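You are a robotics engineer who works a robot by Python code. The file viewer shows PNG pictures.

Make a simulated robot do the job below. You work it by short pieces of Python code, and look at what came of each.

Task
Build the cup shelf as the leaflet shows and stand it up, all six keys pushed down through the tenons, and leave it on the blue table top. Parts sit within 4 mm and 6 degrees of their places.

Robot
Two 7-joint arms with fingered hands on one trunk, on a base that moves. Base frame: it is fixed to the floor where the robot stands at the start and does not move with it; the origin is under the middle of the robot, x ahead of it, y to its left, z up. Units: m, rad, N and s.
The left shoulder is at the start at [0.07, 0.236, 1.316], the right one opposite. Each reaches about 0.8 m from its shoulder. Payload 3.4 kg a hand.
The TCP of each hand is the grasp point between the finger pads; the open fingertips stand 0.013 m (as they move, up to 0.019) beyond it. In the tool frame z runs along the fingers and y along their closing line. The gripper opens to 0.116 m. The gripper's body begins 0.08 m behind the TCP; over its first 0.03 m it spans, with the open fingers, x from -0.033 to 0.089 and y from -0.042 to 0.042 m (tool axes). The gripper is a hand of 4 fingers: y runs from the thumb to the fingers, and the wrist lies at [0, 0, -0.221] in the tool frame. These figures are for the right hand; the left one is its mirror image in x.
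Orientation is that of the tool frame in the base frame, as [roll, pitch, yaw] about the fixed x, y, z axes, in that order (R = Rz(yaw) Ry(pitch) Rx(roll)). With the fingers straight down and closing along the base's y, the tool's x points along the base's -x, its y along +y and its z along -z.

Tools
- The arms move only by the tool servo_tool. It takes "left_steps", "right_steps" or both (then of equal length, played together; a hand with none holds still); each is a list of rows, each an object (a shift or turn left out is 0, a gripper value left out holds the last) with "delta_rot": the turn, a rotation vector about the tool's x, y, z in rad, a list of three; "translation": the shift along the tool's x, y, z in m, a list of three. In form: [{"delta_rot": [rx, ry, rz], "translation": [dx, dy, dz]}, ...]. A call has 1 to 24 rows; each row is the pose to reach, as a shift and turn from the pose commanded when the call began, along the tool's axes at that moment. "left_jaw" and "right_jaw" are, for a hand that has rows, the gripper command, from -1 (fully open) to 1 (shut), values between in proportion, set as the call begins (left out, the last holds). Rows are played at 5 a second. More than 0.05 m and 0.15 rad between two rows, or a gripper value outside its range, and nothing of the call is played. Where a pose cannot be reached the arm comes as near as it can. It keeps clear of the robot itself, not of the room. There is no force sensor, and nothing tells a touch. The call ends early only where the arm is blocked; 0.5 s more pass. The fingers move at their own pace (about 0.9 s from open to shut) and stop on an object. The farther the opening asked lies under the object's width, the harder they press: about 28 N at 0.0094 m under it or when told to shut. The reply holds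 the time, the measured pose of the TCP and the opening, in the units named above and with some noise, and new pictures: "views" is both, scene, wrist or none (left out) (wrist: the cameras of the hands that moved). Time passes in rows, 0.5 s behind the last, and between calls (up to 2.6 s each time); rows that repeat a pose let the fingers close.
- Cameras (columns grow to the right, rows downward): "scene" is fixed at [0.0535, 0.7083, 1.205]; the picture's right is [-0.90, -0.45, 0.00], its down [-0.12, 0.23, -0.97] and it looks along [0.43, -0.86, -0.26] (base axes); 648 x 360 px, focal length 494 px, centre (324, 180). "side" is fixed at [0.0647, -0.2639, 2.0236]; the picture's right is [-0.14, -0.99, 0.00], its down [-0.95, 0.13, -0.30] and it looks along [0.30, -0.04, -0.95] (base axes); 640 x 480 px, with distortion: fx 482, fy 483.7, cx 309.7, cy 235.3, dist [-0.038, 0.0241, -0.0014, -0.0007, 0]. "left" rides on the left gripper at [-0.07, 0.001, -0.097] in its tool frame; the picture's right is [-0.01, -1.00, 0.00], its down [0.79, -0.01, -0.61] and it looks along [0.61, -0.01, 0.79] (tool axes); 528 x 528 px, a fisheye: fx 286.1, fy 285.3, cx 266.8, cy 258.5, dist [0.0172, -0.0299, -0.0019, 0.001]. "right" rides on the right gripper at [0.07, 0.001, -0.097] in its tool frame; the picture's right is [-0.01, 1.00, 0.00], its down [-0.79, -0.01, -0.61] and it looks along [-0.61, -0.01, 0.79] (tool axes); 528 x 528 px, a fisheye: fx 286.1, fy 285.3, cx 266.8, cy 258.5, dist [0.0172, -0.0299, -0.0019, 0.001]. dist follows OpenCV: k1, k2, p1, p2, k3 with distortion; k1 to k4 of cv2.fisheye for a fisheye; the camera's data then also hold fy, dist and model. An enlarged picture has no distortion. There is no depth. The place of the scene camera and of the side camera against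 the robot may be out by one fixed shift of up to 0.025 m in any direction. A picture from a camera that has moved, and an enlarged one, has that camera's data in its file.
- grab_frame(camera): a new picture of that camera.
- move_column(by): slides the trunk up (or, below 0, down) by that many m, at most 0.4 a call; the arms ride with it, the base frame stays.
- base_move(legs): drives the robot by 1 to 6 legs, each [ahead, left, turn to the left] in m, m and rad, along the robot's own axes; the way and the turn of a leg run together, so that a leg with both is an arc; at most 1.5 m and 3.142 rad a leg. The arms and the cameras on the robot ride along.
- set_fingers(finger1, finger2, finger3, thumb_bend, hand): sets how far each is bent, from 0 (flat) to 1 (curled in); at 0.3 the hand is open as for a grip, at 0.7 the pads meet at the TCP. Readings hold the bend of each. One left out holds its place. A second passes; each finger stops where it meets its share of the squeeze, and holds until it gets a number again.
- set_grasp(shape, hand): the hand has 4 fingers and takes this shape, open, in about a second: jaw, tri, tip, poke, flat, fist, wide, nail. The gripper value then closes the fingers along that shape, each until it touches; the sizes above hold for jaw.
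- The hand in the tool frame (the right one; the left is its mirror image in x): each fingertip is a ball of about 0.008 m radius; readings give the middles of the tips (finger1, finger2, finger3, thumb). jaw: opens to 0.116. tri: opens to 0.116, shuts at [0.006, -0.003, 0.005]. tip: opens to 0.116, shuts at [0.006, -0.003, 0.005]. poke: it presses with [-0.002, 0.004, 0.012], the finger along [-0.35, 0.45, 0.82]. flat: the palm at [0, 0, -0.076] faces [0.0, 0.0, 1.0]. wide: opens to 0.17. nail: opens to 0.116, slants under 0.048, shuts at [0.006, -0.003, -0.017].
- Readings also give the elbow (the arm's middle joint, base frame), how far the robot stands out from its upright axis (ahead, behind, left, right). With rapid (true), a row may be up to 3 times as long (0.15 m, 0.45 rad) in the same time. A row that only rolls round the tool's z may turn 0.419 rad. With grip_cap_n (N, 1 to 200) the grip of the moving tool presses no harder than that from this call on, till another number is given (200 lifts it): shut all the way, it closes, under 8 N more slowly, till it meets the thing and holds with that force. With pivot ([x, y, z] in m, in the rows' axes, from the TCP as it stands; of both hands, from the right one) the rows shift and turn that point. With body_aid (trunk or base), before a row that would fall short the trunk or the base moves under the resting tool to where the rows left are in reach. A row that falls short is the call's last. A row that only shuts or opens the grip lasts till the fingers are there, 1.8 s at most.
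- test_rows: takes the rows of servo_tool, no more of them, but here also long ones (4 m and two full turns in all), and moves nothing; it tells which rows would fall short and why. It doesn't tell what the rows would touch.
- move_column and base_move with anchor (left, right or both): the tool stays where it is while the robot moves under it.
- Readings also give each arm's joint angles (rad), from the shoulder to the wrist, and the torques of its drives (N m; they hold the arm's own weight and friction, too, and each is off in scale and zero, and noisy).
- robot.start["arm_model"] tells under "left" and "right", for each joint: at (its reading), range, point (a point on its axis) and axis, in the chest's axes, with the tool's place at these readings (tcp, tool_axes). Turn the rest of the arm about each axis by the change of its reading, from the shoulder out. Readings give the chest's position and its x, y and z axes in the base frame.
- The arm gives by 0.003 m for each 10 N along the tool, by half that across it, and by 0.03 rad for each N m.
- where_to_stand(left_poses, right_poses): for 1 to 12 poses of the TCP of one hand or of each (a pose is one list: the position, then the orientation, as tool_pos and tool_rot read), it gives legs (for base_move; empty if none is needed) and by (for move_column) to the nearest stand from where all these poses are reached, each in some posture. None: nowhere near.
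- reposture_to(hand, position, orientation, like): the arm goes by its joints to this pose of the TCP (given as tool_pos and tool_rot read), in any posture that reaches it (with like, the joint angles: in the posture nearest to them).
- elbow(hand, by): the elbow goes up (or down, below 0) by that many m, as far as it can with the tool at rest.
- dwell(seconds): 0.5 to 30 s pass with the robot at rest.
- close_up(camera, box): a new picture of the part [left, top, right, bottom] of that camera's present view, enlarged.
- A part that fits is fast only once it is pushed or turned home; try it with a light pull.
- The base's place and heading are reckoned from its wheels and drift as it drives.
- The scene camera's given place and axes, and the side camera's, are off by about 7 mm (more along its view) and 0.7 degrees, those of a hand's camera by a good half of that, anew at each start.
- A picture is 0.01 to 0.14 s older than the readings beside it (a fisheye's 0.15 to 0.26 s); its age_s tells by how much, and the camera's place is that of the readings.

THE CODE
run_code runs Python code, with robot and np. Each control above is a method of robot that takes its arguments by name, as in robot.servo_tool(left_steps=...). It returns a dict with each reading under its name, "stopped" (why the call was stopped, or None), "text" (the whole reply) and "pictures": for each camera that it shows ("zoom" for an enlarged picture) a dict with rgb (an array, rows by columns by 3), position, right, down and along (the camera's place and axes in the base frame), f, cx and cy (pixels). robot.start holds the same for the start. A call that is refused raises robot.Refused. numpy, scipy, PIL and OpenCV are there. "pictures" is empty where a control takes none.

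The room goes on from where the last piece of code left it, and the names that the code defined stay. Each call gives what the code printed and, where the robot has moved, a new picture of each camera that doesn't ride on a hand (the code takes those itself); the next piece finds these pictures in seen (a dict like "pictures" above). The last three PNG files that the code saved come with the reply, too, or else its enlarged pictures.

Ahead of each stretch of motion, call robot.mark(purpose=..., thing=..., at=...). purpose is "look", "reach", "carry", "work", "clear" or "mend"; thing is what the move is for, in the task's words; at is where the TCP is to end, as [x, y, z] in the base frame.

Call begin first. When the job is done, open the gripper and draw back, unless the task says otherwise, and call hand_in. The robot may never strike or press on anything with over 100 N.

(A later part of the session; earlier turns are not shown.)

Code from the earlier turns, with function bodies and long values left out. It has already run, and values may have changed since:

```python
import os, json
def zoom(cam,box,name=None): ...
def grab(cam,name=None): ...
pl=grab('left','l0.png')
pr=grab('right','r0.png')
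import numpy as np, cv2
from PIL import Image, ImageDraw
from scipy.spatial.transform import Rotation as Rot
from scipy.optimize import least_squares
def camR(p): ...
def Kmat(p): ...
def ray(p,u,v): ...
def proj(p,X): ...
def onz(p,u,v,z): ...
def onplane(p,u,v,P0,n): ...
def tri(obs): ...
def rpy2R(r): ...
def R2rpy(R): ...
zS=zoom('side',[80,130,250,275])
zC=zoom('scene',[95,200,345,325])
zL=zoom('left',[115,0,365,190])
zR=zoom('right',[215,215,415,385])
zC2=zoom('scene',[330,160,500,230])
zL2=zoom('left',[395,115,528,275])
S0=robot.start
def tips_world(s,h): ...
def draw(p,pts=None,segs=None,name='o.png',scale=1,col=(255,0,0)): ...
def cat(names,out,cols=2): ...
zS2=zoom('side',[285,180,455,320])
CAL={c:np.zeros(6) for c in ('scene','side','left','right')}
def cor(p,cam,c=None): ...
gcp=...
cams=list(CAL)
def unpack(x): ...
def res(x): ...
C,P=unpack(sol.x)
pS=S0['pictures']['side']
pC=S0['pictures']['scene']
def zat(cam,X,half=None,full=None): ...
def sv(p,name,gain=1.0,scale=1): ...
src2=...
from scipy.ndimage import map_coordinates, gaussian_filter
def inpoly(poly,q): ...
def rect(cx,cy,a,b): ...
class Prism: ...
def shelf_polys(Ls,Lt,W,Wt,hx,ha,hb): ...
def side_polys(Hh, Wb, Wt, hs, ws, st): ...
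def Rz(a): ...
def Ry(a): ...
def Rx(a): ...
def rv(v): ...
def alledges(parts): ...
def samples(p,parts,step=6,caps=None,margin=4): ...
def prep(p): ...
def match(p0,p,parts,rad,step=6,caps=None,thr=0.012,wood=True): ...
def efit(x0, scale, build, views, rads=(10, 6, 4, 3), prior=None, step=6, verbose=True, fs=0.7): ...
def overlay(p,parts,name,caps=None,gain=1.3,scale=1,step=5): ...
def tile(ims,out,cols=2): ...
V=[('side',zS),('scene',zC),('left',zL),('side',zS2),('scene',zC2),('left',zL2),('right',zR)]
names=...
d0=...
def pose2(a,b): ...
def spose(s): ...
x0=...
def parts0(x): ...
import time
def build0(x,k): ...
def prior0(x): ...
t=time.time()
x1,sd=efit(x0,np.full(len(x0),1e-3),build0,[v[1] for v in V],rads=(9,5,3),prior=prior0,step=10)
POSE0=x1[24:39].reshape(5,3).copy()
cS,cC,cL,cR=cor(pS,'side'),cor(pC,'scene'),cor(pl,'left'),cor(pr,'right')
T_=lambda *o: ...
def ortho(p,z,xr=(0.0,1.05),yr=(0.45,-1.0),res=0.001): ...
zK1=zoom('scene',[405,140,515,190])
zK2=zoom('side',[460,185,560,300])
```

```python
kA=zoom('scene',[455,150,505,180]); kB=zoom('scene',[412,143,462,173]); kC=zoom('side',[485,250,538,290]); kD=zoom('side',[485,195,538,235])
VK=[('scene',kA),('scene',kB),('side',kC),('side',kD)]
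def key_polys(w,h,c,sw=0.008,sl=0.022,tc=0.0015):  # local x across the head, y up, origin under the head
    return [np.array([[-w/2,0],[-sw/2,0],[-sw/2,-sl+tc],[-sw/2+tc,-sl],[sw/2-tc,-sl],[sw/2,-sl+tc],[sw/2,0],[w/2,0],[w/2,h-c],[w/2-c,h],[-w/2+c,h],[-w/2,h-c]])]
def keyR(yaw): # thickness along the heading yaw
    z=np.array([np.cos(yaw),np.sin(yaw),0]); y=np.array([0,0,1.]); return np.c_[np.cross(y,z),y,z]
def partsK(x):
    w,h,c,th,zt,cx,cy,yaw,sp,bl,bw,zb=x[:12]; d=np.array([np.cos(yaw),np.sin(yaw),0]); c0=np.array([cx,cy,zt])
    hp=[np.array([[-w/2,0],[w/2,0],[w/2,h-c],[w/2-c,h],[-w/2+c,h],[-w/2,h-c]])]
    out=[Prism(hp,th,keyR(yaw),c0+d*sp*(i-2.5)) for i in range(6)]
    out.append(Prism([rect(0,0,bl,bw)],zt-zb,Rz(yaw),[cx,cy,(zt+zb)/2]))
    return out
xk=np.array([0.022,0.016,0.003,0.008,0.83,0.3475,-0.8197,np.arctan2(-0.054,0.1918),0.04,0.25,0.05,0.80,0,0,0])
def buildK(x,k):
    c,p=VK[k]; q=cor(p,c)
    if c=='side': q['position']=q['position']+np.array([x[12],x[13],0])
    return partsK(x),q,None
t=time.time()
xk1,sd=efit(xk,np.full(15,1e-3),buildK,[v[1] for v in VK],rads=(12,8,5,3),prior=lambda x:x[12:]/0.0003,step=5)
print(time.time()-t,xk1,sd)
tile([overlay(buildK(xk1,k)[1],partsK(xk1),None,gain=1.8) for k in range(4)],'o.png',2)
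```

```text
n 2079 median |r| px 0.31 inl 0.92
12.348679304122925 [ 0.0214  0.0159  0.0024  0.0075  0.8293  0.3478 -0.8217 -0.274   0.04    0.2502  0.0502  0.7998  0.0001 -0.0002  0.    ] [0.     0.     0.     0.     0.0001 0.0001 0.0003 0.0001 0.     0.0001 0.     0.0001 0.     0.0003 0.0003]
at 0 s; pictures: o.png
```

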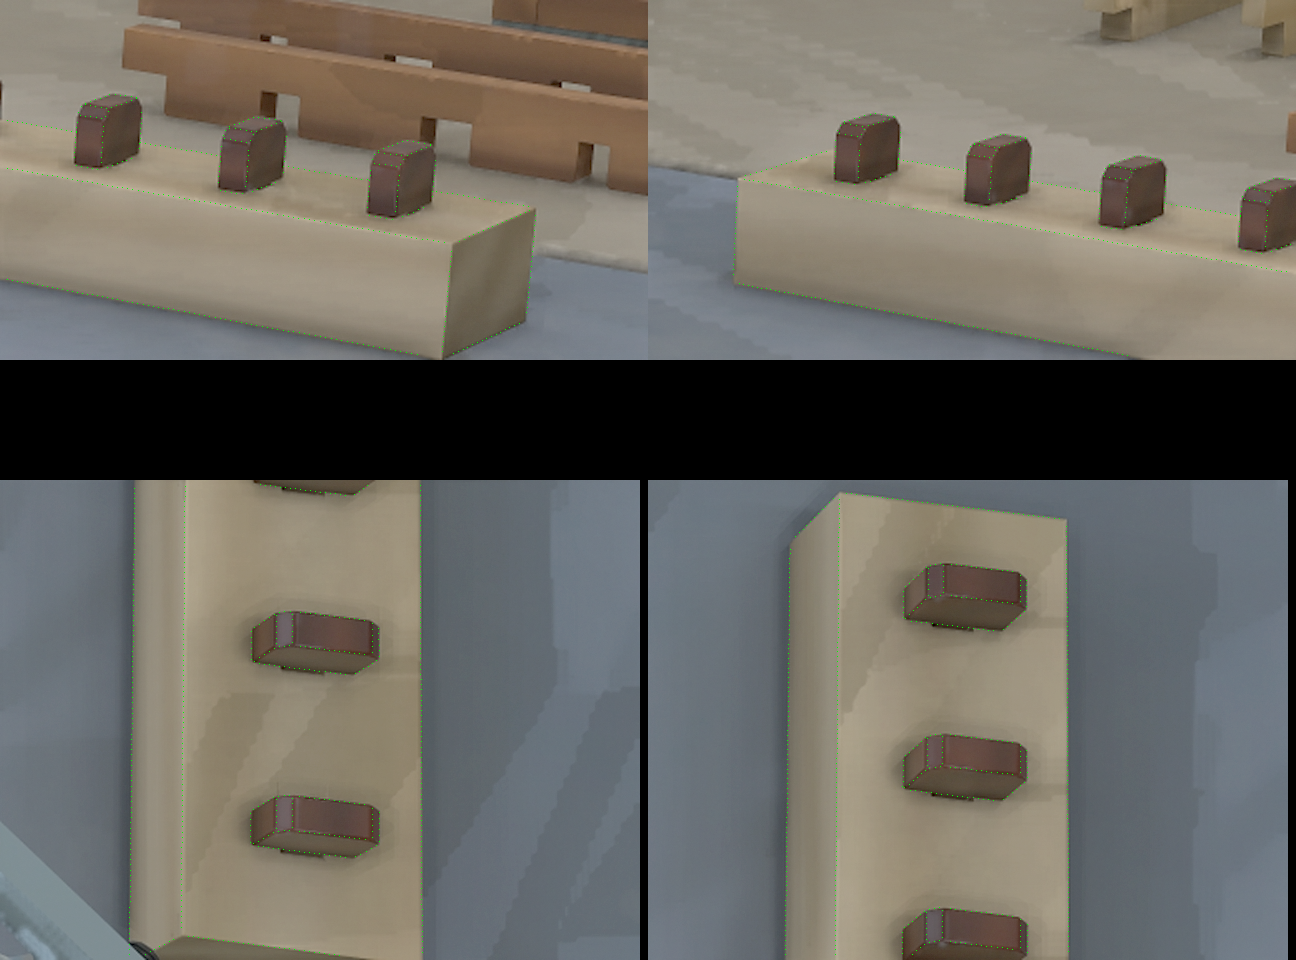

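```python
src3=r'''
AM=robot.start['arm_model']
def _rod(a,t):
    K=np.array([[0,-a[2],a[1]],[a[2],0,-a[0]],[-a[1],a[0],0]]); return np.eye(3)+np.sin(t)*K+(1-np.cos(t))*K@K
_A={h:dict(at=np.array(AM[h]['at']),P=np.array(AM[h]['point']),W=np.array([np.array(a)/np.linalg.norm(a) for a in AM[h]['axis']]),tcp=np.array(AM[h]['tcp']),R=Rot.from_matrix(np.array(AM[h]['tool_axes']).T).as_matrix(),rng=np.array(AM[h]['range'])) for h in ('left','right')}
def fk(h,q):
    A=_A[h]; R=np.eye(3); t=np.zeros(3); Ps=[];Ws=[]
    for i in range(7):
        Ps.append(R@A['P'][i]+t); Ws.append(R@A['W'][i])
        Ri=_rod(A['W'][i],q[i]-A['at'][i]); t=t+R@(A['P'][i]-Ri@A['P'][i]); R=R@Ri
    return R@A['tcp']+t,R@A['R'],np.array(Ps),np.array(Ws)
def jac(h,q):
    p,R,Ps,Ws=fk(h,q); return p,R,np.vstack([np.cross(Ws,p-Ps).T,Ws.T]),Ps
def ik(h,p,R,q0,qn=None,n=30,kn=0.05):
    q=np.array(q0,float); rng=_A[h]['rng']; mid=rng.mean(1); half=(rng[:,1]-rng[:,0])/2
    for it in range(n):
        pp,RR,J,Ps=jac(h,q); e=np.r_[p-pp,0.3*Rot.from_matrix(R@RR.T).as_rotvec()]; J=J*np.r_[1,1,1,.3,.3,.3][:,None]
        Ji=J.T@np.linalg.inv(J@J.T+1e-4*np.eye(6)); g=-((q-mid)/half)**5*2
        if qn is not None: g=g+(qn-q)*0.5
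        dq=Ji@e+(np.eye(7)-Ji@J)@g*kn*(it<n-4); dq*=min(1,0.3/(abs(dq).max()+1e-9)); q=np.clip(q+dq,rng[:,0],rng[:,1])
    pp,RR,Ps,_=fk(h,q)
    return q,np.linalg.norm(p-pp)+0.3*np.linalg.norm(Rot.from_matrix(R@RR.T).as_rotvec()),Ps
def hd(yaw): return np.array([np.cos(yaw),np.sin(yaw),0.])
UP=np.array([0,0,1.])
def Rxz(x,z): x=np.asarray(x,float); z=np.asarray(z,float); z=z/np.linalg.norm(z); x=x-z*(x@z); x/=np.linalg.norm(x); return np.c_[x,np.cross(z,x),z]
def Rdown(xyaw): return Rxz(hd(xyaw),-UP)
def Rfwd(yaw,tilt=0): return Rxz(UP,hd(yaw)*np.cos(tilt)-UP*np.sin(tilt))
'''
open('kin.py','w').write(src3); exec(src3)
def tab(d,r): return np.array([0.412,0.299,0])+d*hd(-0.253)+r*hd(-0.253-np.pi/2)
KEY0=[np.array([xk1[5],xk1[6],xk1[4]])+hd(xk1[7])*0.04*(i-2.5) for i in range(6)]; KYAW=xk1[7]
def chain(h,poses,stand,q0,show=True):
    q=np.array(q0); out=[]; prev=None
    for name,p,R,zs in poses:
        Rb=Rz(stand[2]); pc=Rb.T@(p-np.array([stand[0],stand[1],zs])); Rc=Rb.T@R
        if prev is None: prev=fk(h,q)[:2]
        w=Rot.from_matrix(Rc@prev[1].T).as_rotvec(); N=8; emax=0
        for s in np.linspace(0,1,N+1)[1:]:
            q,e,Ps=ik(h,prev[0]+s*(pc-prev[0]),rv(w*s)@prev[1],q,n=14); emax=max(emax,e)
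        prev=(pc,Rc); rng=_A[h]['rng']; mar=np.minimum(q-rng[:,0],rng[:,1]-q)
        if show: print(f'{name:8s} e={e:.3f}/{emax:.3f} q={np.round(q,2)} mar={mar.min():.2f}(j{mar.argmin()+1}) sw={np.linalg.norm(Ps[5]-Ps[1]):.3f} wr={np.round(Ps[5],2)} el={np.round(Ps[3],2)}')
    return q
def layout(F,ay,stand,z1=1.18,z2=1.3):
    a=hd(ay); L=[];Rr=[]
    for i,hh in enumerate((0.034,0.118,0.2)):
        c=np.r_[POSE0[i,:2],0.822]-0.03*hd(POSE0[i,2]); L.append(('pick%d'%i,c,Rdown(POSE0[i,2]+np.pi),z1))
        L.append(('pre%d'%i,F+a*0.145+UP*(0.8+hh),Rdown(ay+np.pi),z1)); L.append(('ins%d'%i,F+a*0.092+UP*(0.8+hh),Rdown(ay+np.pi),z1))
    L.append(('hold',F+a*0.092+UP*1.0,Rdown(ay+np.pi),z2))
    for sg in (1,):
        L.append(('turn/2',F+a*0.122+UP*1.03,Rdown(ay+np.pi+sg*np.pi/2),z2)); L.append(('turn',F+a*0.152+UP*1.0,Rdown(ay+np.pi+sg*np.pi),z2))
    gA=np.r_[POSE0[3,:2],0.823]+0.13*hd(POSE0[3,2]); gB=np.r_[POSE0[4,:2],0.823]+0.13*hd(POSE0[4,2])
    Rr.append(('via',gA+[-0.1,-0.1,0.15],Rdown(POSE0[3,2]-1.3),z1))
    Rr.append(('pickA',gA,Rdown(POSE0[3,2]),z1)); Rr.append(('holdA',F+UP*0.93,Rfwd(ay),z1))
    for k,hh in zip((0,5),(0.034,0.2)):
        Rr.append(('key%d'%k,KEY0[k]+UP*0.01,Rfwd(KYAW,0.44),z2)); Rr.append(('ins%d'%k,F-a*0.02+UP*(0.8+hh+0.045),Rfwd(ay,0.44),z2))
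    Rr.append(('pickB',gB,Rdown(POSE0[4,2]),z2)); Rr.append(('preB',F-a*0.05+UP*0.93,Rfwd(ay),z2))
    chain('left',L,stand,S0['left_joint angles']); chain('right',Rr,stand,S0['right_joint angles'])
F=tab(0.095,0.52); print(F)
layout(F,0.15,(-0.04,-0.23,-0.3))
```

```text
[ 0.3738 -0.2282  0.    ]
pick0    e=0.000/0.000 q=[ 1.26  1.09 -1.58  0.87 -1.5   1.26 -1.76] mar=0.74(j6) sw=0.548 wr=[ 0.49  0.56 -0.14] el=[ 0.21  0.47 -0.05]
pre0     e=0.000/0.000 q=[ 1.32  0.64 -1.59  1.4  -1.74  1.37 -0.33] mar=0.64(j6) sw=0.478 wr=[ 0.53  0.19 -0.12] el=[ 0.3   0.38 -0.06]
ins0     e=0.000/0.000 q=[ 1.35  0.7  -1.67  1.64 -1.76  1.35 -0.15] mar=0.66(j6) sw=0.436 wr=[ 0.48  0.16 -0.12] el=[ 0.29  0.39 -0.05]
pick1    e=0.000/0.000 q=[ 1.24  1.12 -1.54  1.33 -1.65  1.28 -1.31] mar=0.73(j6) sw=0.489 wr=[ 0.49  0.44 -0.14] el=[ 0.2   0.47 -0.05]
pre1     e=0.000/0.000 q=[ 1.5   0.68 -1.59  1.49 -1.62  1.5  -0.31] mar=0.51(j6) sw=0.463 wr=[ 0.53  0.19 -0.04] el=[ 0.3   0.39 -0.02]
ins1     e=0.000/0.000 q=[ 1.57  0.73 -1.69  1.72 -1.59  1.45 -0.13] mar=0.56(j6) sw=0.420 wr=[ 0.48  0.16 -0.04] el=[ 0.29  0.4  -0.  ]
pick2    e=0.000/0.000 q=[ 1.31  1.02 -1.63  1.49 -1.69  1.28 -1.03] mar=0.73(j6) sw=0.463 wr=[ 0.5   0.34 -0.14] el=[ 0.23  0.46 -0.05]
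pre2     e=0.000/0.000 q=[ 1.7   0.68 -1.64  1.49 -1.47  1.6  -0.31] mar=0.41(j6) sw=0.463 wr=[0.53 0.19 0.04] el=[0.3  0.39 0.03]
ins2     e=0.000/0.000 q=[ 1.8   0.73 -1.73  1.72 -1.4   1.54 -0.14] mar=0.47(j6) sw=0.420 wr=[0.48 0.16 0.04] el=[0.28 0.4  0.05]
hold     e=0.000/0.000 q=[ 1.52  0.72 -1.75  1.7  -1.63  1.37 -0.13] mar=0.64(j6) sw=0.425 wr=[ 0.48  0.16 -0.08] el=[ 0.29  0.4  -0.02]
turn/2   e=0.000/0.000 q=[ 1.54  0.7  -1.68  1.59 -1.6   1.44  1.34] mar=0.56(j6) sw=0.445 wr=[ 0.5   0.18 -0.05] el=[ 0.29  0.39 -0.01]
turn     e=0.000/0.000 q=[ 1.47  0.65 -1.66  1.43 -1.63  1.41  2.81] mar=0.20(j7) sw=0.474 wr=[ 0.53  0.19 -0.08] el=[ 0.3   0.38 -0.03]
via      e=0.324/0.324 q=[ 2.62 -0.4   2.57  2.04  0.98  0.93 -0.53] mar=0.00(j2) sw=0.353 wr=[ 0.4  -0.33  0.06] el=[ 0.22 -0.14  0.21]
pickA    e=0.506/0.506 q=[ 2.15 -0.4   2.57  1.71  1.05  0.71 -1.53] mar=0.00(j2) sw=0.422 wr=[ 0.48 -0.3  -0.06] el=[ 0.29 -0.14  0.12]
holdA    e=0.755/0.875 q=[ 2.14 -0.4   2.57  2.51  2.86  2.01 -3.  ] mar=0.00(j2) sw=0.235 wr=[ 0.25 -0.33 -0.11] el=[ 0.3  -0.14  0.12]
key0     e=0.433/0.691 q=[ 0.8  -0.4   1.96  1.85  2.86  1.4  -3.  ] mar=0.00(j2) sw=0.394 wr=[ 0.21 -0.43 -0.31] el=[ 0.25 -0.15 -0.19]
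ins0     e=0.861/0.861 q=[ 1.73 -0.4   2.57  2.51  2.86  1.58 -3.  ] mar=0.00(j2) sw=0.235 wr=[ 0.19 -0.33 -0.18] el=[ 0.32 -0.14  0.02]
key5     e=0.249/0.809 q=[ 0.87 -0.06  1.72  0.89  2.86  0.79 -3.  ] mar=0.00(j5) sw=0.546 wr=[ 0.43 -0.45 -0.35] el=[ 0.27 -0.25 -0.18]
ins5     e=0.000/0.655 q=[-0.14  0.01 -1.05  2.12  2.45  1.05 -1.01] mar=0.40(j4) sw=0.334 wr=[ 0.2   0.03 -0.16] el=[ 0.04 -0.21 -0.27]
pickB    e=0.000/0.000 q=[ 0.31 -0.35  0.29  1.38  2.73  1.6  -1.52] mar=0.05(j2) sw=0.482 wr=[ 0.47 -0.2  -0.26] el=[ 0.17 -0.15 -0.24]
preB     e=0.000/0.011 q=[-0.26  0.13 -1.01  1.57  1.07  0.64  0.42] mar=0.53(j2) sw=0.449 wr=[ 0.15  0.01 -0.37] el=[ 0.01 -0.25 -0.27]
at 0 s; pictures: none, as the robot has not moved
```

```python
def layoutR(F,ay,stand,z1=1.18,z2=1.3,q0=(1.0,0.7,-1.0,1.2,-1.2,1.4,2.0),flip=0):
    a=hd(ay); Rr=[]; fl=Rz(np.pi*flip)
    gA=np.r_[POSE0[3,:2],0.823]+0.13*hd(POSE0[3,2]); gB=np.r_[POSE0[4,:2],0.823]+0.13*hd(POSE0[4,2])
    Rr.append(('via',gA+[0,0,0.1],Rdown(POSE0[3,2])@fl,z1))
    Rr.append(('pickA',gA,Rdown(POSE0[3,2])@fl,z1)); Rr.append(('holdA',F+UP*0.93,Rfwd(ay)@fl,z1))
    for k,hh in zip((0,2),(0.034,0.2)):
        Rr.append(('key%d'%k,KEY0[k]+UP*0.01,Rfwd(KYAW,0.44)@fl,z2)); Rr.append(('ins%d'%k,F-a*0.02+UP*(0.8+hh+0.045),Rfwd(ay,0.44)@fl,z2))
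    Rr.append(('pickB',gB,Rdown(POSE0[4,2])@fl,z2)); Rr.append(('preB',F-a*0.05+UP*0.93,Rfwd(ay)@fl,z2))
    for k,hh in zip((3,5),(0.034,0.2)):
        Rr.append(('key%d'%k,KEY0[k]+UP*0.01,Rfwd(KYAW,0.44)@fl,z2)); Rr.append(('ins%d'%k,F-a*0.02+UP*(0.8+hh+0.045),Rfwd(ay,0.44)@fl,z2))
    chain('right',Rr,stand,q0)
for q0 in [(1.0,0.7,-1.0,1.2,-1.2,1.4,2.0),(1.0,0.7,-1.0,1.2,-1.2,1.4,-2.0),(1.0,0.7,-1.0,1.2,1.9,-1.4,0.0)]:
    layoutR(F,0.15,(-0.04,-0.23,-0.3),q0=q0); print()
```

```text
via      e=0.000/0.000 q=[ 1.57  0.23 -1.69  1.26 -1.53  1.45 -0.28] mar=0.55(j6) sw=0.500 wr=[ 0.52 -0.02 -0.04] el=[ 0.34 -0.27 -0.  ]
pickA    e=0.000/0.000 q=[ 1.38  0.17 -1.74  1.14 -1.66  1.31 -0.32] mar=0.57(j2) sw=0.517 wr=[ 0.52 -0.02 -0.14] el=[ 0.34 -0.25 -0.06]
holdA    e=0.151/0.151 q=[ 1.74 -0.4  -2.54  1.92 -2.86  1.83  1.11] mar=0.00(j2) sw=0.379 wr=[ 0.22  0.01 -0.24] el=[ 0.31 -0.11  0.02]
key0     e=0.892/0.892 q=[ 2.02 -0.4  -2.57  2.51 -2.86  1.55  2.83] mar=0.00(j2) sw=0.235 wr=[ 0.14 -0.1  -0.18] el=[ 0.3  -0.11  0.09]
ins0     e=0.073/0.781 q=[ 1.38 -0.4  -2.57  1.63 -2.86  1.41  1.  ] mar=0.00(j2) sw=0.438 wr=[ 0.2   0.04 -0.31] el=[ 0.3  -0.11 -0.07]
key2     e=0.467/0.467 q=[ 1.36  0.93 -2.57  1.67 -2.86  0.99  1.28] mar=0.00(j3) sw=0.431 wr=[ 0.31 -0.35 -0.34] el=[ 0.23 -0.44 -0.06]
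ins2     e=0.000/0.411 q=[ 1.9  -0.28 -2.27  2.12 -2.75  1.44  0.87] mar=0.12(j5) sw=0.334 wr=[ 0.2   0.03 -0.16] el=[ 0.32 -0.14  0.07]
pickB    e=0.000/0.000 q=[ 1.22  0.62 -1.89  1.38 -1.79  1.01 -0.46] mar=0.68(j3) sw=0.482 wr=[ 0.47 -0.2  -0.26] el=[ 0.29 -0.37 -0.09]
preB     e=0.218/0.218 q=[ 1.23 -0.4  -2.57  1.61 -2.86  1.92  1.14] mar=0.00(j2) sw=0.442 wr=[ 0.16  0.05 -0.33] el=[ 0.29 -0.11 -0.1 ]
key3     e=0.434/0.434 q=[ 1.35  0.78 -2.57  1.47 -2.86  0.91  1.44] mar=0.00(j3) sw=0.468 wr=[ 0.36 -0.34 -0.35] el=[ 0.26 -0.42 -0.07]
ins3     e=0.073/0.369 q=[ 1.38 -0.4  -2.57  1.63 -2.86  1.41  1.  ] mar=0.00(j2) sw=0.438 wr=[ 0.2   0.04 -0.31] el=[ 0.3  -0.11 -0.07]
key5     e=0.433/0.433 q=[ 1.23  0.52 -2.57  0.97 -2.86  0.7   1.76] mar=0.00(j3) sw=0.537 wr=[ 0.44 -0.34 -0.37] el=[ 0.29 -0.36 -0.1 ]
ins5     e=0.000/0.359 q=[ 1.9  -0.28 -2.27  2.12 -2.75  1.44  0.87] mar=0.11(j5) sw=0.334 wr=[ 0.2   0.03 -0.16] el=[ 0.32 -0.14  0.07]

via      e=0.000/0.000 q=[ 1.52  0.23 -1.61  1.26 -1.6   1.5  -0.28] mar=0.50(j6) sw=0.500 wr=[ 0.52 -0.02 -0.04] el=[ 0.34 -0.27 -0.01]
pickA    e=0.000/0.000 q=[ 1.37  0.17 -1.73  1.14 -1.67  1.32 -0.32] mar=0.57(j2) sw=0.517 wr=[ 0.52 -0.02 -0.14] el=[ 0.34 -0.25 -0.06]
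holdA    e=0.151/0.151 q=[ 1.74 -0.4  -2.54  1.92 -2.86  1.83  1.11] mar=0.00(j2) sw=0.379 wr=[ 0.22  0.01 -0.24] el=[ 0.31 -0.11  0.02]
key0     e=0.892/0.892 q=[ 2.02 -0.4  -2.57  2.51 -2.86  1.55  2.83] mar=0.00(j2) sw=0.235 wr=[ 0.14 -0.1  -0.18] el=[ 0.3  -0.11  0.09]
ins0     e=0.073/0.781 q=[ 1.38 -0.4  -2.57  1.63 -2.86  1.41  1.  ] mar=0.00(j2) sw=0.438 wr=[ 0.2   0.04 -0.31] el=[ 0.3  -0.11 -0.07]
key2     e=0.467/0.467 q=[ 1.36  0.93 -2.57  1.67 -2.86  0.99  1.28] mar=0.00(j3) sw=0.431 wr=[ 0.31 -0.35 -0.34] el=[ 0.23 -0.44 -0.06]
ins2     e=0.000/0.411 q=[ 1.9  -0.28 -2.27  2.12 -2.75  1.44  0.87] mar=0.12(j5) sw=0.334 wr=[ 0.2   0.03 -0.16] el=[ 0.32 -0.14  0.07]
pickB    e=0.000/0.000 q=[ 1.22  0.62 -1.89  1.38 -1.79  1.01 -0.46] mar=0.68(j3) sw=0.482 wr=[ 0.47 -0.2  -0.26] el=[ 0.29 -0.37 -0.09]
preB     e=0.218/0.218 q=[ 1.23 -0.4  -2.57  1.61 -2.86  1.92  1.14] mar=0.00(j2) sw=0.442 wr=[ 0.16  0.05 -0.33] el=[ 0.29 -0.11 -0.1 ]
key3     e=0.434/0.434 q=[ 1.35  0.78 -2.57  1.47 -2.86  0.91  1.44] mar=0.00(j3) sw=0.468 wr=[ 0.36 -0.34 -0.35] el=[ 0.26 -0.42 -0.07]
ins3     e=0.073/0.369 q=[ 1.38 -0.4  -2.57  1.63 -2.86  1.41  1.  ] mar=0.00(j2) sw=0.438 wr=[ 0.2   0.04 -0.31] el=[ 0.3  -0.11 -0.07]
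key5     e=0.433/0.433 q=[ 1.23  0.52 -2.57  0.97 -2.86  0.7   1.76] mar=0.00(j3) sw=0.537 wr=[ 0.44 -0.34 -0.37] el=[ 0.29 -0.36 -0.1 ]
ins5     e=0.000/0.359 q=[ 1.9  -0.28 -2.27  2.12 -2.75  1.44  0.87] mar=0.11(j5) sw=0.334 wr=[ 0.2   0.03 -0.16] el=[ 0.32 -0.14  0.07]

via      e=0.000/0.000 q=[ 1.33  0.21 -1.34  1.26  1.3  -1.67  2.83] mar=0.17(j7) sw=0.500 wr=[ 0.52 -0.02 -0.04] el=[ 0.33 -0.26 -0.06]
pickA    e=0.000/0.000 q=[ 1.14  0.17 -1.35  1.14  1.13 -1.52  2.76] mar=0.24(j7) sw=0.517 wr=[ 0.52 -0.02 -0.14] el=[ 0.32 -0.25 -0.11]
holdA    e=0.000/0.000 q=[-0.11  0.11 -1.07  1.89 -1.38 -0.64  2.85] mar=0.15(j7) sw=0.384 wr=[ 0.2   0.03 -0.25] el=[ 0.05 -0.24 -0.27]
key0     e=0.000/0.000 q=[-0.48  0.75 -0.    1.48  0.07  0.14  2.23] mar=0.67(j1) sw=0.466 wr=[ 0.25 -0.46 -0.37] el=[-0.   -0.42 -0.19]
ins0     e=0.008/0.008 q=[-0.6  -0.4  -0.51  1.63 -0.66 -0.14  1.6 ] mar=0.00(j2) sw=0.439 wr=[ 0.19  0.03 -0.33] el=[-0.05 -0.11 -0.22]
key2     e=0.000/0.000 q=[-0.1   0.82 -0.33  1.26  0.49  0.11  1.95] mar=1.05(j1) sw=0.501 wr=[ 0.33 -0.46 -0.37] el=[ 0.08 -0.43 -0.19]
ins2     e=0.000/0.000 q=[-0.41 -0.17 -0.92  2.12 -0.73 -0.85  1.86] mar=0.23(j2) sw=0.334 wr=[ 0.2   0.03 -0.16] el=[-0.02 -0.16 -0.25]
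pickB    e=0.000/0.000 q=[ 0.29  0.06 -0.19  1.38  0.11 -1.66  1.99] mar=0.35(j6) sw=0.482 wr=[ 0.47 -0.2  -0.26] el=[ 0.17 -0.25 -0.25]
preB     e=0.000/0.002 q=[-0.69 -0.36 -0.44  1.57 -0.59  0.48  1.54] mar=0.04(j2) sw=0.449 wr=[ 0.15  0.01 -0.37] el=[-0.07 -0.13 -0.21]
key3     e=0.000/0.000 q=[ 0.13  0.81 -0.51  1.1   0.49  0.13  2.  ] mar=1.01(j7) sw=0.522 wr=[ 0.37 -0.46 -0.37] el=[ 0.12 -0.42 -0.19]
ins3     e=0.021/0.021 q=[-0.61 -0.4  -0.49  1.63 -0.56 -0.13  1.48] mar=0.00(j2) sw=0.439 wr=[ 0.19  0.02 -0.33] el=[-0.05 -0.11 -0.22]
key5     e=0.000/0.000 q=[ 0.68  0.66 -1.18  0.55  0.67  0.3   2.17] mar=0.52(j4) sw=0.571 wr=[ 0.45 -0.45 -0.37] el=[ 0.22 -0.38 -0.17]
ins5     e=0.000/0.000 q=[-0.39 -0.16 -0.93  2.12 -0.73 -0.86  1.87] mar=0.24(j2) sw=0.334 wr=[ 0.2   0.03 -0.16] el=[-0.02 -0.17 -0.25]
at 0 s; pictures: none, as the robot has not moved
```

```python
rngen=np.random.default_rng(0)
def allik(h,p,R,stand,zs,N=40):
    Rb=Rz(stand[2]); pc=Rb.T@(p-np.array([stand[0],stand[1],zs])); Rc=Rb.T@R; rng=_A[h]['rng']; out=[]
    for _ in range(N):
        q0=np.array([rngen.uniform(-0.5,1.6),rngen.uniform(0,1.2),rngen.uniform(-1.8,0),rngen.uniform(0.8,2),rngen.uniform(-2.5,2.5),rngen.uniform(-1.8,1.8),rngen.uniform(-2.8,2.8)])
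        q,e,Ps=ik(h,pc,Rc,q0,n=30,kn=0.02)
        mar=np.minimum(q-rng[:,0],rng[:,1]-q).min()
        if e<1e-3 and mar>0.12 and q[2]<0.3: out.append((q,mar,Ps[3],Ps[5]))
    return out
F=tab(0.255,0.495); ay=0.27; a=hd(ay); stand=(0.05,-0.15,-0.45); print(F)
gA=np.r_[POSE0[3,:2],0.823]+0.13*hd(POSE0[3,2]); gB=np.r_[POSE0[4,:2],0.823]+0.13*hd(POSE0[4,2])
for name,p,R in [('pickA',gA,Rdown(POSE0[3,2])),('holdA',F+UP*0.93,Rfwd(ay)),('key0',KEY0[0]+UP*0.01,Rfwd(KYAW,0.44)),('key5',KEY0[5]+UP*0.01,Rfwd(KYAW,0.44)),('insLo',F-a*0.02+UP*0.86,Rfwd(ay,0.44)),('insHi',F-a*0.02+UP*1.04,Rfwd(ay,0.44)),('pickB',gB,Rdown(POSE0[4,2]))]:
    o=allik('right',p,R,stand,1.2,N=24); print(name,len(o))
    o.sort(key=lambda s:(s[0][5]>0,s[2][2]))
    for s in o[::max(1,len(o)//7)]: print('   ',np.round(s[0],2),round(s[1],2),'el',np.round(s[2],2),'wr',np.round(s[3],2))
```

```text
[ 0.535  -0.2441  0.    ]
pickA 12
    [ 0.58  0.1  -0.7   1.47  0.45 -1.86  2.39] 0.15 el [ 0.24 -0.24 -0.22] wr [ 0.47 -0.06 -0.16]
    [ 0.73  0.23 -0.93  1.47  0.71 -1.76  2.54] 0.25 el [ 0.26 -0.28 -0.19] wr [ 0.47 -0.06 -0.16]
    [ 0.77  0.26 -0.98  1.47  0.76 -1.73  2.57] 0.28 el [ 0.27 -0.28 -0.18] wr [ 0.47 -0.06 -0.16]
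    [ 0.86  0.31 -1.12  1.47  0.89 -1.66  2.64] 0.35 el [ 0.28 -0.29 -0.16] wr [ 0.47 -0.06 -0.16]
    [ 0.91  0.33 -1.18  1.47  0.94 -1.62  2.67] 0.34 el [ 0.28 -0.3  -0.15] wr [ 0.47 -0.06 -0.16]
    [ 1.41  0.36 -1.85  1.47  1.45 -1.22  2.82] 0.18 el [ 0.33 -0.3  -0.05] wr [ 0.47 -0.06 -0.16]
    [ 0.66  0.18 -0.82  1.47 -2.55  1.81 -0.67] 0.2 el [ 0.25 -0.26 -0.2 ] wr [ 0.47 -0.06 -0.16]
    [ 0.94  0.34 -1.22  1.47 -2.17  1.6  -0.46] 0.41 el [ 0.29 -0.3  -0.15] wr [ 0.47 -0.06 -0.16]
    [ 1.02  0.37 -1.33  1.47 -2.08  1.54 -0.42] 0.47 el [ 0.3  -0.31 -0.13] wr [ 0.47 -0.06 -0.16]
    [ 1.05  0.37 -1.38  1.47 -2.04  1.51 -0.41] 0.49 el [ 0.3  -0.31 -0.13] wr [ 0.47 -0.06 -0.16]
    [ 1.13  0.38 -1.48  1.47 -1.97  1.46 -0.38] 0.55 el [ 0.31 -0.31 -0.11] wr [ 0.47 -0.06 -0.16]
    [ 1.44  0.35 -1.89  1.47 -1.66  1.2  -0.31] 0.67 el [ 0.33 -0.3  -0.04] wr [ 0.47 -0.06 -0.16]
holdA 21
    [-0.02  0.02 -0.72  1.71 -0.04 -0.11  1.61] 0.42 el [ 0.08 -0.22 -0.27] wr [ 0.31 -0.02 -0.27]
    [ 0.    0.05 -0.75  1.71 -0.3  -0.11  1.91] 0.45 el [ 0.09 -0.23 -0.27] wr [ 0.31 -0.02 -0.27]
    [-0.08 -0.04 -0.66  1.71  0.54 -0.13  0.95] 0.36 el [ 0.07 -0.21 -0.27] wr [ 0.31 -0.02 -0.27]
    [ 0.07  0.11 -0.83  1.71 -0.76 -0.16  2.46] 0.52 el [ 0.11 -0.24 -0.27] wr [ 0.31 -0.02 -0.27]
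    [ 0.15  0.18 -0.93  1.71 -0.99 -0.23  2.79] 0.22 el [ 0.13 -0.26 -0.27] wr [ 0.31 -0.02 -0.27]
    [-0.06 -0.03 -0.67  1.71 -2.71  0.12 -2.06] 0.15 el [ 0.07 -0.21 -0.27] wr [ 0.31 -0.02 -0.27]
    [ 0.04  0.09 -0.8   1.71  2.5   0.14 -0.83] 0.36 el [ 0.1  -0.24 -0.27] wr [ 0.31 -0.02 -0.27]
key0 14
    [-0.64  0.94  0.29  1.6   2.33 -0.32  0.12] 0.51 el [-0.   -0.46 -0.14] wr [ 0.26 -0.53 -0.27]
    [-0.25  1.57 -0.69  1.6  -1.85 -0.5  -1.41] 0.91 el [ 0.08 -0.51 -0.02] wr [ 0.26 -0.53 -0.27]
    [-0.76  1.19  0.17  1.6   0.25  0.24  2.43] 0.39 el [ 0.02 -0.49 -0.09] wr [ 0.26 -0.53 -0.27]
    [-0.84  1.34  0.1   1.6   0.83  0.32  1.99] 0.31 el [ 0.04 -0.5  -0.06] wr [ 0.26 -0.53 -0.27]
    [-0.94  1.54  0.03  1.6   1.25  0.48  1.75] 0.21 el [ 0.08 -0.51 -0.03] wr [ 0.26 -0.53 -0.27]
    [ 0.47  1.57 -1.41  1.6   1.29  0.5   1.73] 0.91 el [ 0.08 -0.51 -0.02] wr [ 0.26 -0.53 -0.27]
    [ 0.03  1.57 -0.97  1.6   1.29  0.5   1.73] 0.91 el [ 0.08 -0.51 -0.02] wr [ 0.26 -0.53 -0.27]
key5 19
    [ 0.44  0.72 -0.31  0.92  1.81 -0.43  0.43] 0.89 el [ 0.18 -0.41 -0.18] wr [ 0.46 -0.49 -0.27]
    [ 0.59  0.89 -0.79  0.92  2.44 -0.28  0.17] 0.43 el [ 0.19 -0.43 -0.14] wr [ 0.46 -0.49 -0.27]
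    [ 0.93  0.98 -1.5   0.92 -2.65 -0.26 -0.61] 0.21 el [ 0.21 -0.45 -0.1 ] wr [ 0.46 -0.49 -0.27]
    [ 1.08  0.98 -1.77  0.92 -2.3  -0.3  -0.82] 0.57 el [ 0.22 -0.44 -0.09] wr [ 0.46 -0.49 -0.27]
    [ 1.28  0.93 -2.18  0.92 -1.89 -0.4  -0.99] 0.39 el [ 0.24 -0.44 -0.07] wr [ 0.46 -0.49 -0.27]
    [ 0.44  0.72 -0.32  0.92 -1.33  0.43 -2.71] 0.29 el [ 0.18 -0.41 -0.18] wr [ 0.46 -0.49 -0.27]
    [ 0.52  0.83 -0.59  0.92 -1.    0.33 -2.82] 0.18 el [ 0.18 -0.43 -0.16] wr [ 0.46 -0.49 -0.27]
    [ 0.95  0.98 -1.52  0.92  0.52  0.26  2.51] 0.49 el [ 0.21 -0.45 -0.1 ] wr [ 0.46 -0.49 -0.27]
    [ 0.98  0.98 -1.59  0.92  0.61  0.27  2.45] 0.55 el [ 0.21 -0.45 -0.1 ] wr [ 0.46 -0.49 -0.27]
    [ 1.04  0.98 -1.69  0.92  0.75  0.29  2.37] 0.63 el [ 0.22 -0.45 -0.09] wr [ 0.46 -0.49 -0.27]
insLo 13
    [-0.01  0.02 -0.73  1.78 -0.   -0.63  1.58] 0.42 el [ 0.09 -0.22 -0.27] wr [ 0.31 -0.02 -0.25]
    [-0.03  0.   -0.71  1.78  0.01 -0.63  1.54] 0.4 el [ 0.08 -0.22 -0.27] wr [ 0.31 -0.02 -0.25]
    [-0.03 -0.   -0.7   1.78  0.01 -0.63  1.54] 0.4 el [ 0.08 -0.22 -0.27] wr [ 0.31 -0.02 -0.25]
    [ 0.06  0.1  -0.81  1.78 -0.05 -0.63  1.75] 0.5 el [ 0.1  -0.24 -0.27] wr [ 0.31 -0.02 -0.25]
    [-0.15 -0.17 -0.57  1.78  0.1  -0.64  1.22] 0.24 el [ 0.05 -0.17 -0.27] wr [ 0.31 -0.02 -0.25]
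    [ 0.19  0.21 -0.95  1.78 -0.12 -0.64  2.01] 0.61 el [ 0.14 -0.27 -0.26] wr [ 0.31 -0.02 -0.25]
    [ 0.21  0.22 -0.97  1.78 -0.13 -0.64  2.05] 0.62 el [ 0.14 -0.27 -0.26] wr [ 0.31 -0.02 -0.25]
    [-0.22 -0.28 -0.49  1.78  0.14 -0.65  1.03] 0.12 el [ 0.04 -0.15 -0.26] wr [ 0.31 -0.02 -0.25]
    [ 0.26  0.25 -1.02  1.78 -0.15 -0.65  2.12] 0.65 el [ 0.15 -0.28 -0.26] wr [ 0.31 -0.02 -0.25]
    [ 0.31  0.28 -1.07  1.78 -0.17 -0.66  2.21] 0.68 el [ 0.16 -0.28 -0.25] wr [ 0.31 -0.02 -0.25]
    [ 0.41  0.32 -1.18  1.78 -0.2  -0.68  2.37] 0.63 el [ 0.18 -0.3  -0.24] wr [ 0.31 -0.02 -0.25]
    [ 0.49  0.35 -1.26  1.78 -0.22 -0.69  2.47] 0.53 el [ 0.2  -0.3  -0.23] wr [ 0.31 -0.02 -0.25]
    [ 1.33  0.24 -2.14  1.78 -0.26 -0.89 -2.78] 0.22 el [ 0.33 -0.27 -0.08] wr [ 0.31 -0.02 -0.25]
insHi 10
    [ 0.13 -0.21 -0.68  2.12 -0.02 -1.22  1.5 ] 0.19 el [ 0.12 -0.16 -0.26] wr [ 0.31 -0.02 -0.07]
    [ 0.3  -0.02 -0.78  2.12  0.05 -1.22  1.75] 0.38 el [ 0.17 -0.21 -0.25] wr [ 0.31 -0.02 -0.07]
    [ 0.31 -0.   -0.79  2.12  0.06 -1.22  1.77] 0.39 el [ 0.17 -0.21 -0.25] wr [ 0.31 -0.02 -0.07]
    [ 0.42  0.1  -0.86  2.12  0.1  -1.21  1.92] 0.39 el [ 0.2  -0.24 -0.24] wr [ 0.31 -0.02 -0.07]
    [ 0.65  0.26 -1.03  2.12  0.17 -1.17  2.18] 0.39 el [ 0.24 -0.28 -0.21] wr [ 0.31 -0.02 -0.07]
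    [ 0.75  0.31 -1.11  2.12  0.19 -1.15  2.29] 0.39 el [ 0.26 -0.29 -0.19] wr [ 0.31 -0.02 -0.07]
    [ 1.28  0.44 -1.55  2.12  0.27 -1.05  2.8 ] 0.21 el [ 0.32 -0.32 -0.07] wr [ 0.31 -0.02 -0.07]
    [ 1.88  0.31 -2.04  2.12  0.28 -0.9  -2.87] 0.13 el [ 0.33 -0.29  0.07] wr [ 0.31 -0.02 -0.07]
    [ 1.9   0.3  -2.06  2.12  0.28 -0.89 -2.85] 0.15 el [ 0.33 -0.29  0.07] wr [ 0.31 -0.02 -0.07]
    [ 1.91  0.29 -2.07  2.12  0.28 -0.89 -2.84] 0.16 el [ 0.33 -0.29  0.08] wr [ 0.31 -0.02 -0.07]
pickB 13
    [ 0.5   0.7  -0.67  1.75  0.85 -1.72  2.3 ] 0.29 el [ 0.19 -0.4  -0.18] wr [ 0.45 -0.24 -0.16]
    [ 0.78  0.87 -1.06  1.75  1.08 -1.52  2.44] 0.48 el [ 0.22 -0.43 -0.13] wr [ 0.45 -0.24 -0.16]
    [ 0.85  0.89 -1.15  1.75  1.12 -1.48  2.46] 0.52 el [ 0.22 -0.43 -0.12] wr [ 0.45 -0.24 -0.16]
    [ 0.86  0.89 -1.17  1.75  1.12 -1.48  2.46] 0.53 el [ 0.22 -0.43 -0.12] wr [ 0.45 -0.24 -0.16]
    [ 0.61  0.78 -0.83  1.75 -2.19  1.64 -0.77] 0.37 el [ 0.2  -0.41 -0.16] wr [ 0.45 -0.24 -0.16]
    [ 0.65  0.81 -0.89  1.75 -2.15  1.61 -0.75] 0.4 el [ 0.21 -0.42 -0.15] wr [ 0.45 -0.24 -0.16]
    [ 0.72  0.84 -0.98  1.75 -2.11  1.56 -0.73] 0.44 el [ 0.21 -0.42 -0.14] wr [ 0.45 -0.24 -0.16]
    [ 0.79  0.87 -1.07  1.75 -2.06  1.52 -0.7 ] 0.49 el [ 0.22 -0.43 -0.13] wr [ 0.45 -0.24 -0.16]
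    [ 0.85  0.89 -1.15  1.75 -2.02  1.49 -0.68] 0.52 el [ 0.22 -0.43 -0.12] wr [ 0.45 -0.24 -0.16]
    [ 1.03  0.92 -1.38  1.75 -1.93  1.39 -0.64] 0.62 el [ 0.23 -0.44 -0.09] wr [ 0.45 -0.24 -0.16]
    [ 1.25  0.93 -1.65  1.75 -1.83  1.27 -0.61] 0.73 el [ 0.24 -0.44 -0.06] wr [ 0.45 -0.24 -0.16]
    [ 1.59  0.86 -2.08  1.75 -1.65  1.08 -0.57] 0.48 el [ 0.26 -0.43 -0.01] wr [ 0.45 -0.24 -0.16]
    [ 1.61  0.86 -2.11  1.75 -1.64  1.06 -0.57] 0.45 el [ 0.26 -0.42 -0.01] wr [ 0.45 -0.24 -0.16]
at 0 s; pictures: none, as the robot has not moved
```

```python
def layout2(F,ay,stand,zs,tilt=0.47):
    a=hd(ay); L=[];Rr=[]
    for i,hh in enumerate((0.034,0.118,0.2)):
        c=np.r_[POSE0[i,:2],0.822]-0.03*hd(POSE0[i,2]); L.append(('pick%d'%i,c,Rdown(POSE0[i,2]+np.pi),zs))
        L.append(('pre%d'%i,F+a*0.145+UP*(0.8+hh),Rdown(ay+np.pi),zs)); L.append(('ins%d'%i,F+a*0.092+UP*(0.8+hh),Rdown(ay+np.pi),zs))
    c=tab(0.22,0.42)
    L.append(('turn/2',c+UP*1.045,Rdown(ay+np.pi+np.pi/2),zs)); L.append(('turn',F+a*0.152+UP*1.0,Rdown(ay+2*np.pi),zs))
    Rr.append(('via',gA+[0,0,0.08],Rdown(POSE0[3,2]),zs))
    Rr.append(('pickA',gA,Rdown(POSE0[3,2]),zs)); Rr.append(('mid',(gA+F)/2*[1,1,0]+UP*0.97,Rfwd(-0.2,0.8),zs)); Rr.append(('holdA',F+UP*0.93,Rfwd(ay),zs))
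    for k,hh in zip((0,2),(0.034,0.2)):
        Rr.append(('key%d'%k,KEY0[k]+UP*0.01,Rfwd(KYAW,tilt),zs)); Rr.append(('ins%d'%k,F-a*0.02+UP*(0.8+hh+0.045),Rfwd(ay,tilt),zs))
    Rr.append(('pickB',gB,Rdown(POSE0[4,2]),zs)); Rr.append(('preB',F-a*0.05+UP*0.93,Rfwd(ay),zs))
    for k,hh in zip((3,5),(0.034,0.2)):
        Rr.append(('key%d'%k,KEY0[k]+UP*0.01,Rfwd(KYAW,tilt),zs)); Rr.append(('ins%d'%k,F-a*0.02+UP*(0.8+hh+0.045),Rfwd(ay,tilt),zs))
    chain('left',L,stand,S0['left_joint angles']); print(); chain('right',Rr,stand,[0.86,0.31,-1.12,1.47,0.89,-1.66,2.64])
layout2(F,0.27,(0.04,-0.15,-0.45),1.14)
```

```text
pick0    e=0.000/0.000 q=[ 1.27  1.66 -1.59  1.73 -1.6   1.26 -1.31] mar=0.75(j6) sw=0.419 wr=[ 0.36  0.52 -0.1 ] el=[ 0.07  0.51 -0.  ]
pre0     e=0.000/0.000 q=[ 1.4   0.5  -1.55  0.98 -1.66  1.44 -0.36] mar=0.57(j6) sw=0.536 wr=[ 0.6   0.23 -0.08] el=[ 0.32  0.34 -0.04]
ins0     e=0.000/0.000 q=[ 1.45  0.58 -1.65  1.27 -1.63  1.4  -0.15] mar=0.61(j6) sw=0.499 wr=[ 0.56  0.19 -0.08] el=[ 0.31  0.36 -0.03]
pick1    e=0.000/0.000 q=[ 1.26  1.5  -1.56  1.97 -1.71  1.31 -0.9 ] mar=0.55(j4) sw=0.369 wr=[ 0.38  0.4  -0.1 ] el=[ 0.11  0.51 -0.01]
pre1     e=0.000/0.000 q=[ 1.58  0.53 -1.59  1.04 -1.56  1.56 -0.34] mar=0.45(j6) sw=0.529 wr=[ 0.6   0.23 -0.  ] el=[0.32 0.35 0.  ]
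ins1     e=0.000/0.000 q=[ 1.65  0.6  -1.7   1.32 -1.48  1.51 -0.14] mar=0.50(j6) sw=0.491 wr=[ 0.56  0.19 -0.  ] el=[0.31 0.37 0.02]
pick2    e=0.000/0.000 q=[ 1.38  1.27 -1.67  2.02 -1.75  1.35 -0.6 ] mar=0.49(j4) sw=0.356 wr=[ 0.4   0.31 -0.1 ] el=[ 0.17  0.49 -0.02]
pre2     e=0.000/0.000 q=[ 1.77  0.5  -1.67  0.99 -1.42  1.67 -0.36] mar=0.34(j6) sw=0.535 wr=[0.6  0.23 0.08] el=[0.32 0.34 0.05]
ins2     e=0.000/0.000 q=[ 1.85  0.57 -1.76  1.28 -1.34  1.61 -0.16] mar=0.40(j6) sw=0.498 wr=[0.56 0.19 0.08] el=[0.3  0.36 0.06]
turn/2   e=0.000/0.000 q=[ 2.07  0.87 -1.78  1.85 -1.21  1.66  1.68] mar=0.35(j6) sw=0.394 wr=[0.44 0.2  0.13] el=[0.24 0.43 0.09]
turn     e=0.000/0.000 q=[ 1.86  0.46 -1.87  0.94 -1.26  1.59  2.73] mar=0.27(j7) sw=0.540 wr=[0.6  0.23 0.08] el=[0.32 0.34 0.07]

via      e=0.000/0.000 q=[ 1.28  0.38 -1.26  1.56  1.3  -1.76  2.79] mar=0.21(j7) sw=0.451 wr=[ 0.48 -0.05 -0.02] el=[ 0.32 -0.31 -0.07]
pickA    e=0.000/0.000 q=[ 1.26  0.39 -1.46  1.51  1.29 -1.54  2.78] mar=0.22(j7) sw=0.461 wr=[ 0.48 -0.05 -0.1 ] el=[ 0.32 -0.31 -0.08]
mid      e=0.000/0.000 q=[ 0.98  0.24 -1.11  2.02  0.39 -1.73  2.62] mar=0.27(j6) sw=0.356 wr=[ 0.33  0.   -0.01] el=[ 0.3  -0.27 -0.14]
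holdA    e=0.000/0.000 q=[ 0.14  0.1  -0.83  1.84 -0.32 -0.32  2.06] mar=0.51(j2) sw=0.395 wr=[ 0.32 -0.02 -0.21] el=[ 0.12 -0.24 -0.27]
key0     e=0.053/0.053 q=[-1.15  1.27  0.66  1.78  0.1   0.15  2.73] mar=0.00(j1) sw=0.409 wr=[ 0.29 -0.52 -0.19] el=[ 0.02 -0.5  -0.05]
ins0     e=0.000/0.000 q=[ 0.21  0.09 -0.84  1.94  0.02 -0.93  1.8 ] mar=0.49(j2) sw=0.375 wr=[ 0.32 -0.01 -0.16] el=[ 0.14 -0.24 -0.26]
key2     e=0.000/0.000 q=[ 0.34  1.49 -0.91  1.59  0.8   0.12  2.2 ] mar=0.80(j7) sw=0.447 wr=[ 0.36 -0.51 -0.2 ] el=[ 0.1  -0.5  -0.04]
ins2     e=0.382/0.382 q=[ 1.27  0.42 -1.32  2.32  2.86  1.28 -0.47] mar=0.00(j5) sw=0.285 wr=[ 0.27 -0.03  0.01] el=[ 0.32 -0.32 -0.07]
pickB    e=0.040/0.247 q=[ 0.44 -0.4   0.32  1.8   2.55  2.01 -1.9 ] mar=0.00(j2) sw=0.405 wr=[ 0.46 -0.24 -0.1 ] el=[ 0.2  -0.14 -0.22]
preB     e=0.000/0.137 q=[ 0.15  0.34 -0.95  2.03  2.54  0.41 -0.68] mar=0.32(j5) sw=0.354 wr=[ 0.28 -0.05 -0.21] el=[ 0.12 -0.3  -0.26]
key3     e=0.000/0.000 q=[ 0.18  1.25 -0.5   1.46  1.95 -0.18  0.84] mar=0.91(j5) sw=0.469 wr=[ 0.39 -0.5  -0.2 ] el=[ 0.11 -0.49 -0.09]
ins3     e=0.144/0.144 q=[ 1.4   0.34 -1.95  1.96  2.86  0.92  0.07] mar=0.00(j5) sw=0.369 wr=[ 0.32 -0.01 -0.16] el=[ 0.33 -0.3  -0.05]
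key5     e=0.000/0.110 q=[ 0.76  1.05 -1.    1.12  2.06 -0.24  0.75] mar=0.80(j5) sw=0.520 wr=[ 0.47 -0.49 -0.2 ] el=[ 0.19 -0.46 -0.1 ]
ins5     e=0.000/0.000 q=[ 0.8   0.15 -0.93  2.1   0.31 -1.36  2.13] mar=0.42(j4) sw=0.339 wr=[ 0.32 -0.01  0.01] el=[ 0.28 -0.25 -0.18]
at 0 s; pictures: none, as the robot has not moved
```

```python
_ik0=ik
def ik(h,p,R,q0,qn=None,n=30,kn=0.05,low=None):
    low=(h=='right') if low is None else low
    q=np.array(q0,float); rng=_A[h]['rng']; mid=rng.mean(1); half=(rng[:,1]-rng[:,0])/2
    for it in range(n):
        pp,RR,Ps,Ws=fk(h,q); J=np.vstack([np.cross(Ws,pp-Ps).T,Ws.T]); e=np.r_[p-pp,0.3*Rot.from_matrix(R@RR.T).as_rotvec()]; J=J*np.r_[1,1,1,.3,.3,.3][:,None]
        Ji=J.T@np.linalg.inv(J@J.T+1e-4*np.eye(6)); g=-((q-mid)/half)**7*4
        if low: g[:3]-=np.cross(Ws[:3],Ps[3]-Ps[:3])[:,2]*12
        if qn is not None: g=g+(qn-q)*0.5
        dq=Ji@e+(np.eye(7)-Ji@J)@g*kn*(it<n-4); dq*=min(1,0.3/(abs(dq).max()+1e-9)); q=np.clip(q+dq,rng[:,0],rng[:,1])
    pp,RR,Ps,_=fk(h,q)
    return q,np.linalg.norm(p-pp)+0.3*np.linalg.norm(Rot.from_matrix(R@RR.T).as_rotvec()),Ps
layout2(F,0.27,(0.02,-0.16,-0.55),1.15)
```

```text
pick0    e=0.000/0.000 q=[ 1.31  1.77 -1.68  1.66 -1.55  1.2  -1.4 ] mar=0.79(j2) sw=0.433 wr=[ 0.32  0.57 -0.11] el=[0.04 0.51 0.  ]
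pre0     e=0.000/0.000 q=[ 1.37  0.68 -1.54  1.05 -1.66  1.41 -0.37] mar=0.59(j6) sw=0.528 wr=[ 0.58  0.3  -0.09] el=[ 0.29  0.39 -0.04]
ins0     e=0.000/0.000 q=[ 1.41  0.76 -1.63  1.33 -1.65  1.38 -0.16] mar=0.62(j6) sw=0.489 wr=[ 0.55  0.26 -0.09] el=[ 0.28  0.41 -0.04]
pick1    e=0.000/0.000 q=[ 1.18  1.65 -1.54  1.94 -1.68  1.23 -0.97] mar=0.58(j4) sw=0.375 wr=[ 0.35  0.45 -0.11] el=[ 0.07  0.51 -0.  ]
pre1     e=0.000/0.000 q=[ 1.55  0.72 -1.58  1.12 -1.58  1.55 -0.35] mar=0.46(j6) sw=0.519 wr=[ 0.58  0.3  -0.01] el=[ 0.29  0.4  -0.  ]
ins1     e=0.000/0.000 q=[ 1.64  0.79 -1.71  1.39 -1.51  1.5  -0.15] mar=0.51(j6) sw=0.480 wr=[ 0.55  0.26 -0.01] el=[0.28 0.41 0.01]
pick2    e=0.000/0.000 q=[ 1.3   1.44 -1.63  2.02 -1.75  1.29 -0.67] mar=0.49(j4) sw=0.355 wr=[ 0.38  0.36 -0.11] el=[ 0.13  0.51 -0.02]
pre2     e=0.000/0.000 q=[ 1.78  0.69 -1.7   1.08 -1.43  1.65 -0.37] mar=0.36(j6) sw=0.524 wr=[0.58 0.3  0.07] el=[0.29 0.39 0.04]
ins2     e=0.000/0.000 q=[ 1.87  0.76 -1.8   1.36 -1.36  1.6  -0.17] mar=0.41(j6) sw=0.485 wr=[0.55 0.26 0.07] el=[0.28 0.41 0.06]
turn/2   e=0.000/0.000 q=[ 2.1   1.06 -1.83  1.92 -1.26  1.68  1.66] mar=0.32(j6) sw=0.380 wr=[0.43 0.26 0.12] el=[0.21 0.46 0.07]
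turn     e=0.000/0.000 q=[ 1.88  0.66 -1.9   1.04 -1.3   1.58  2.73] mar=0.27(j7) sw=0.530 wr=[0.59 0.31 0.07] el=[0.29 0.38 0.06]

via      e=0.000/0.002 q=[ 0.98 -0.06 -0.81  1.3   0.7  -2.01  2.48] mar=0.00(j6) sw=0.495 wr=[ 0.49  0.02 -0.03] el=[ 0.3  -0.2  -0.13]
pickA    e=0.000/0.000 q=[ 0.79 -0.11 -0.75  1.23  0.47 -1.88  2.36] mar=0.13(j6) sw=0.505 wr=[ 0.49  0.02 -0.11] el=[ 0.27 -0.18 -0.17]
mid      e=0.000/0.000 q=[ 0.56 -0.23 -0.83  1.82 -0.12 -1.69  2.08] mar=0.17(j2) sw=0.399 wr=[ 0.34  0.05 -0.02] el=[ 0.22 -0.15 -0.21]
holdA    e=0.000/0.000 q=[ 0.2  -0.06 -0.86  1.63 -0.16 -0.24  1.84] mar=0.34(j2) sw=0.438 wr=[ 0.33  0.04 -0.22] el=[ 0.14 -0.2  -0.26]
key0     e=0.000/0.000 q=[-0.03  0.24  0.58  1.72  1.05 -1.07  0.65] mar=0.64(j2) sw=0.420 wr=[ 0.34 -0.47 -0.21] el=[ 0.08 -0.32 -0.26]
ins0     e=0.000/0.000 q=[ 0.21 -0.12 -0.83  1.73  0.04 -0.86  1.62] mar=0.28(j2) sw=0.419 wr=[ 0.33  0.04 -0.17] el=[ 0.14 -0.18 -0.26]
key2     e=0.000/0.000 q=[ 0.22  0.23  0.46  1.49  0.92 -1.01  0.66] mar=0.64(j2) sw=0.463 wr=[ 0.42 -0.45 -0.21] el=[ 0.15 -0.31 -0.25]
ins2     e=0.000/0.000 q=[ 0.56 -0.21 -0.81  1.9   0.15 -1.33  1.77] mar=0.19(j2) sw=0.382 wr=[ 0.33  0.04 -0.  ] el=[ 0.22 -0.16 -0.21]
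pickB    e=0.003/0.003 q=[ 0.56  0.23 -0.43  1.6   0.45 -2.01  2.05] mar=0.00(j6) sw=0.445 wr=[ 0.49 -0.16 -0.11] el=[ 0.23 -0.28 -0.21]
preB     e=0.000/0.000 q=[ 0.03  0.04 -0.83  1.84 -0.02 -0.27  1.64] mar=0.44(j2) sw=0.395 wr=[ 0.3  -0.   -0.22] el=[ 0.1  -0.22 -0.27]
key3     e=0.000/0.000 q=[ 0.33  0.28  0.35  1.34  0.91 -0.92  0.69] mar=0.68(j2) sw=0.488 wr=[ 0.45 -0.44 -0.21] el=[ 0.18 -0.32 -0.24]
ins3     e=0.000/0.000 q=[ 0.21 -0.12 -0.83  1.73  0.04 -0.86  1.62] mar=0.29(j2) sw=0.419 wr=[ 0.33  0.04 -0.17] el=[ 0.14 -0.18 -0.26]
key5     e=0.000/0.000 q=[ 0.64  0.28  0.22  0.91  0.91 -0.78  0.6 ] mar=0.68(j2) sw=0.543 wr=[ 0.53 -0.42 -0.21] el=[ 0.25 -0.32 -0.19]
ins5     e=0.000/0.000 q=[ 0.56 -0.21 -0.81  1.9   0.15 -1.33  1.77] mar=0.19(j2) sw=0.382 wr=[ 0.33  0.04 -0.  ] el=[ 0.22 -0.16 -0.21]
at 0 s; pictures: none, as the robot has not moved
```

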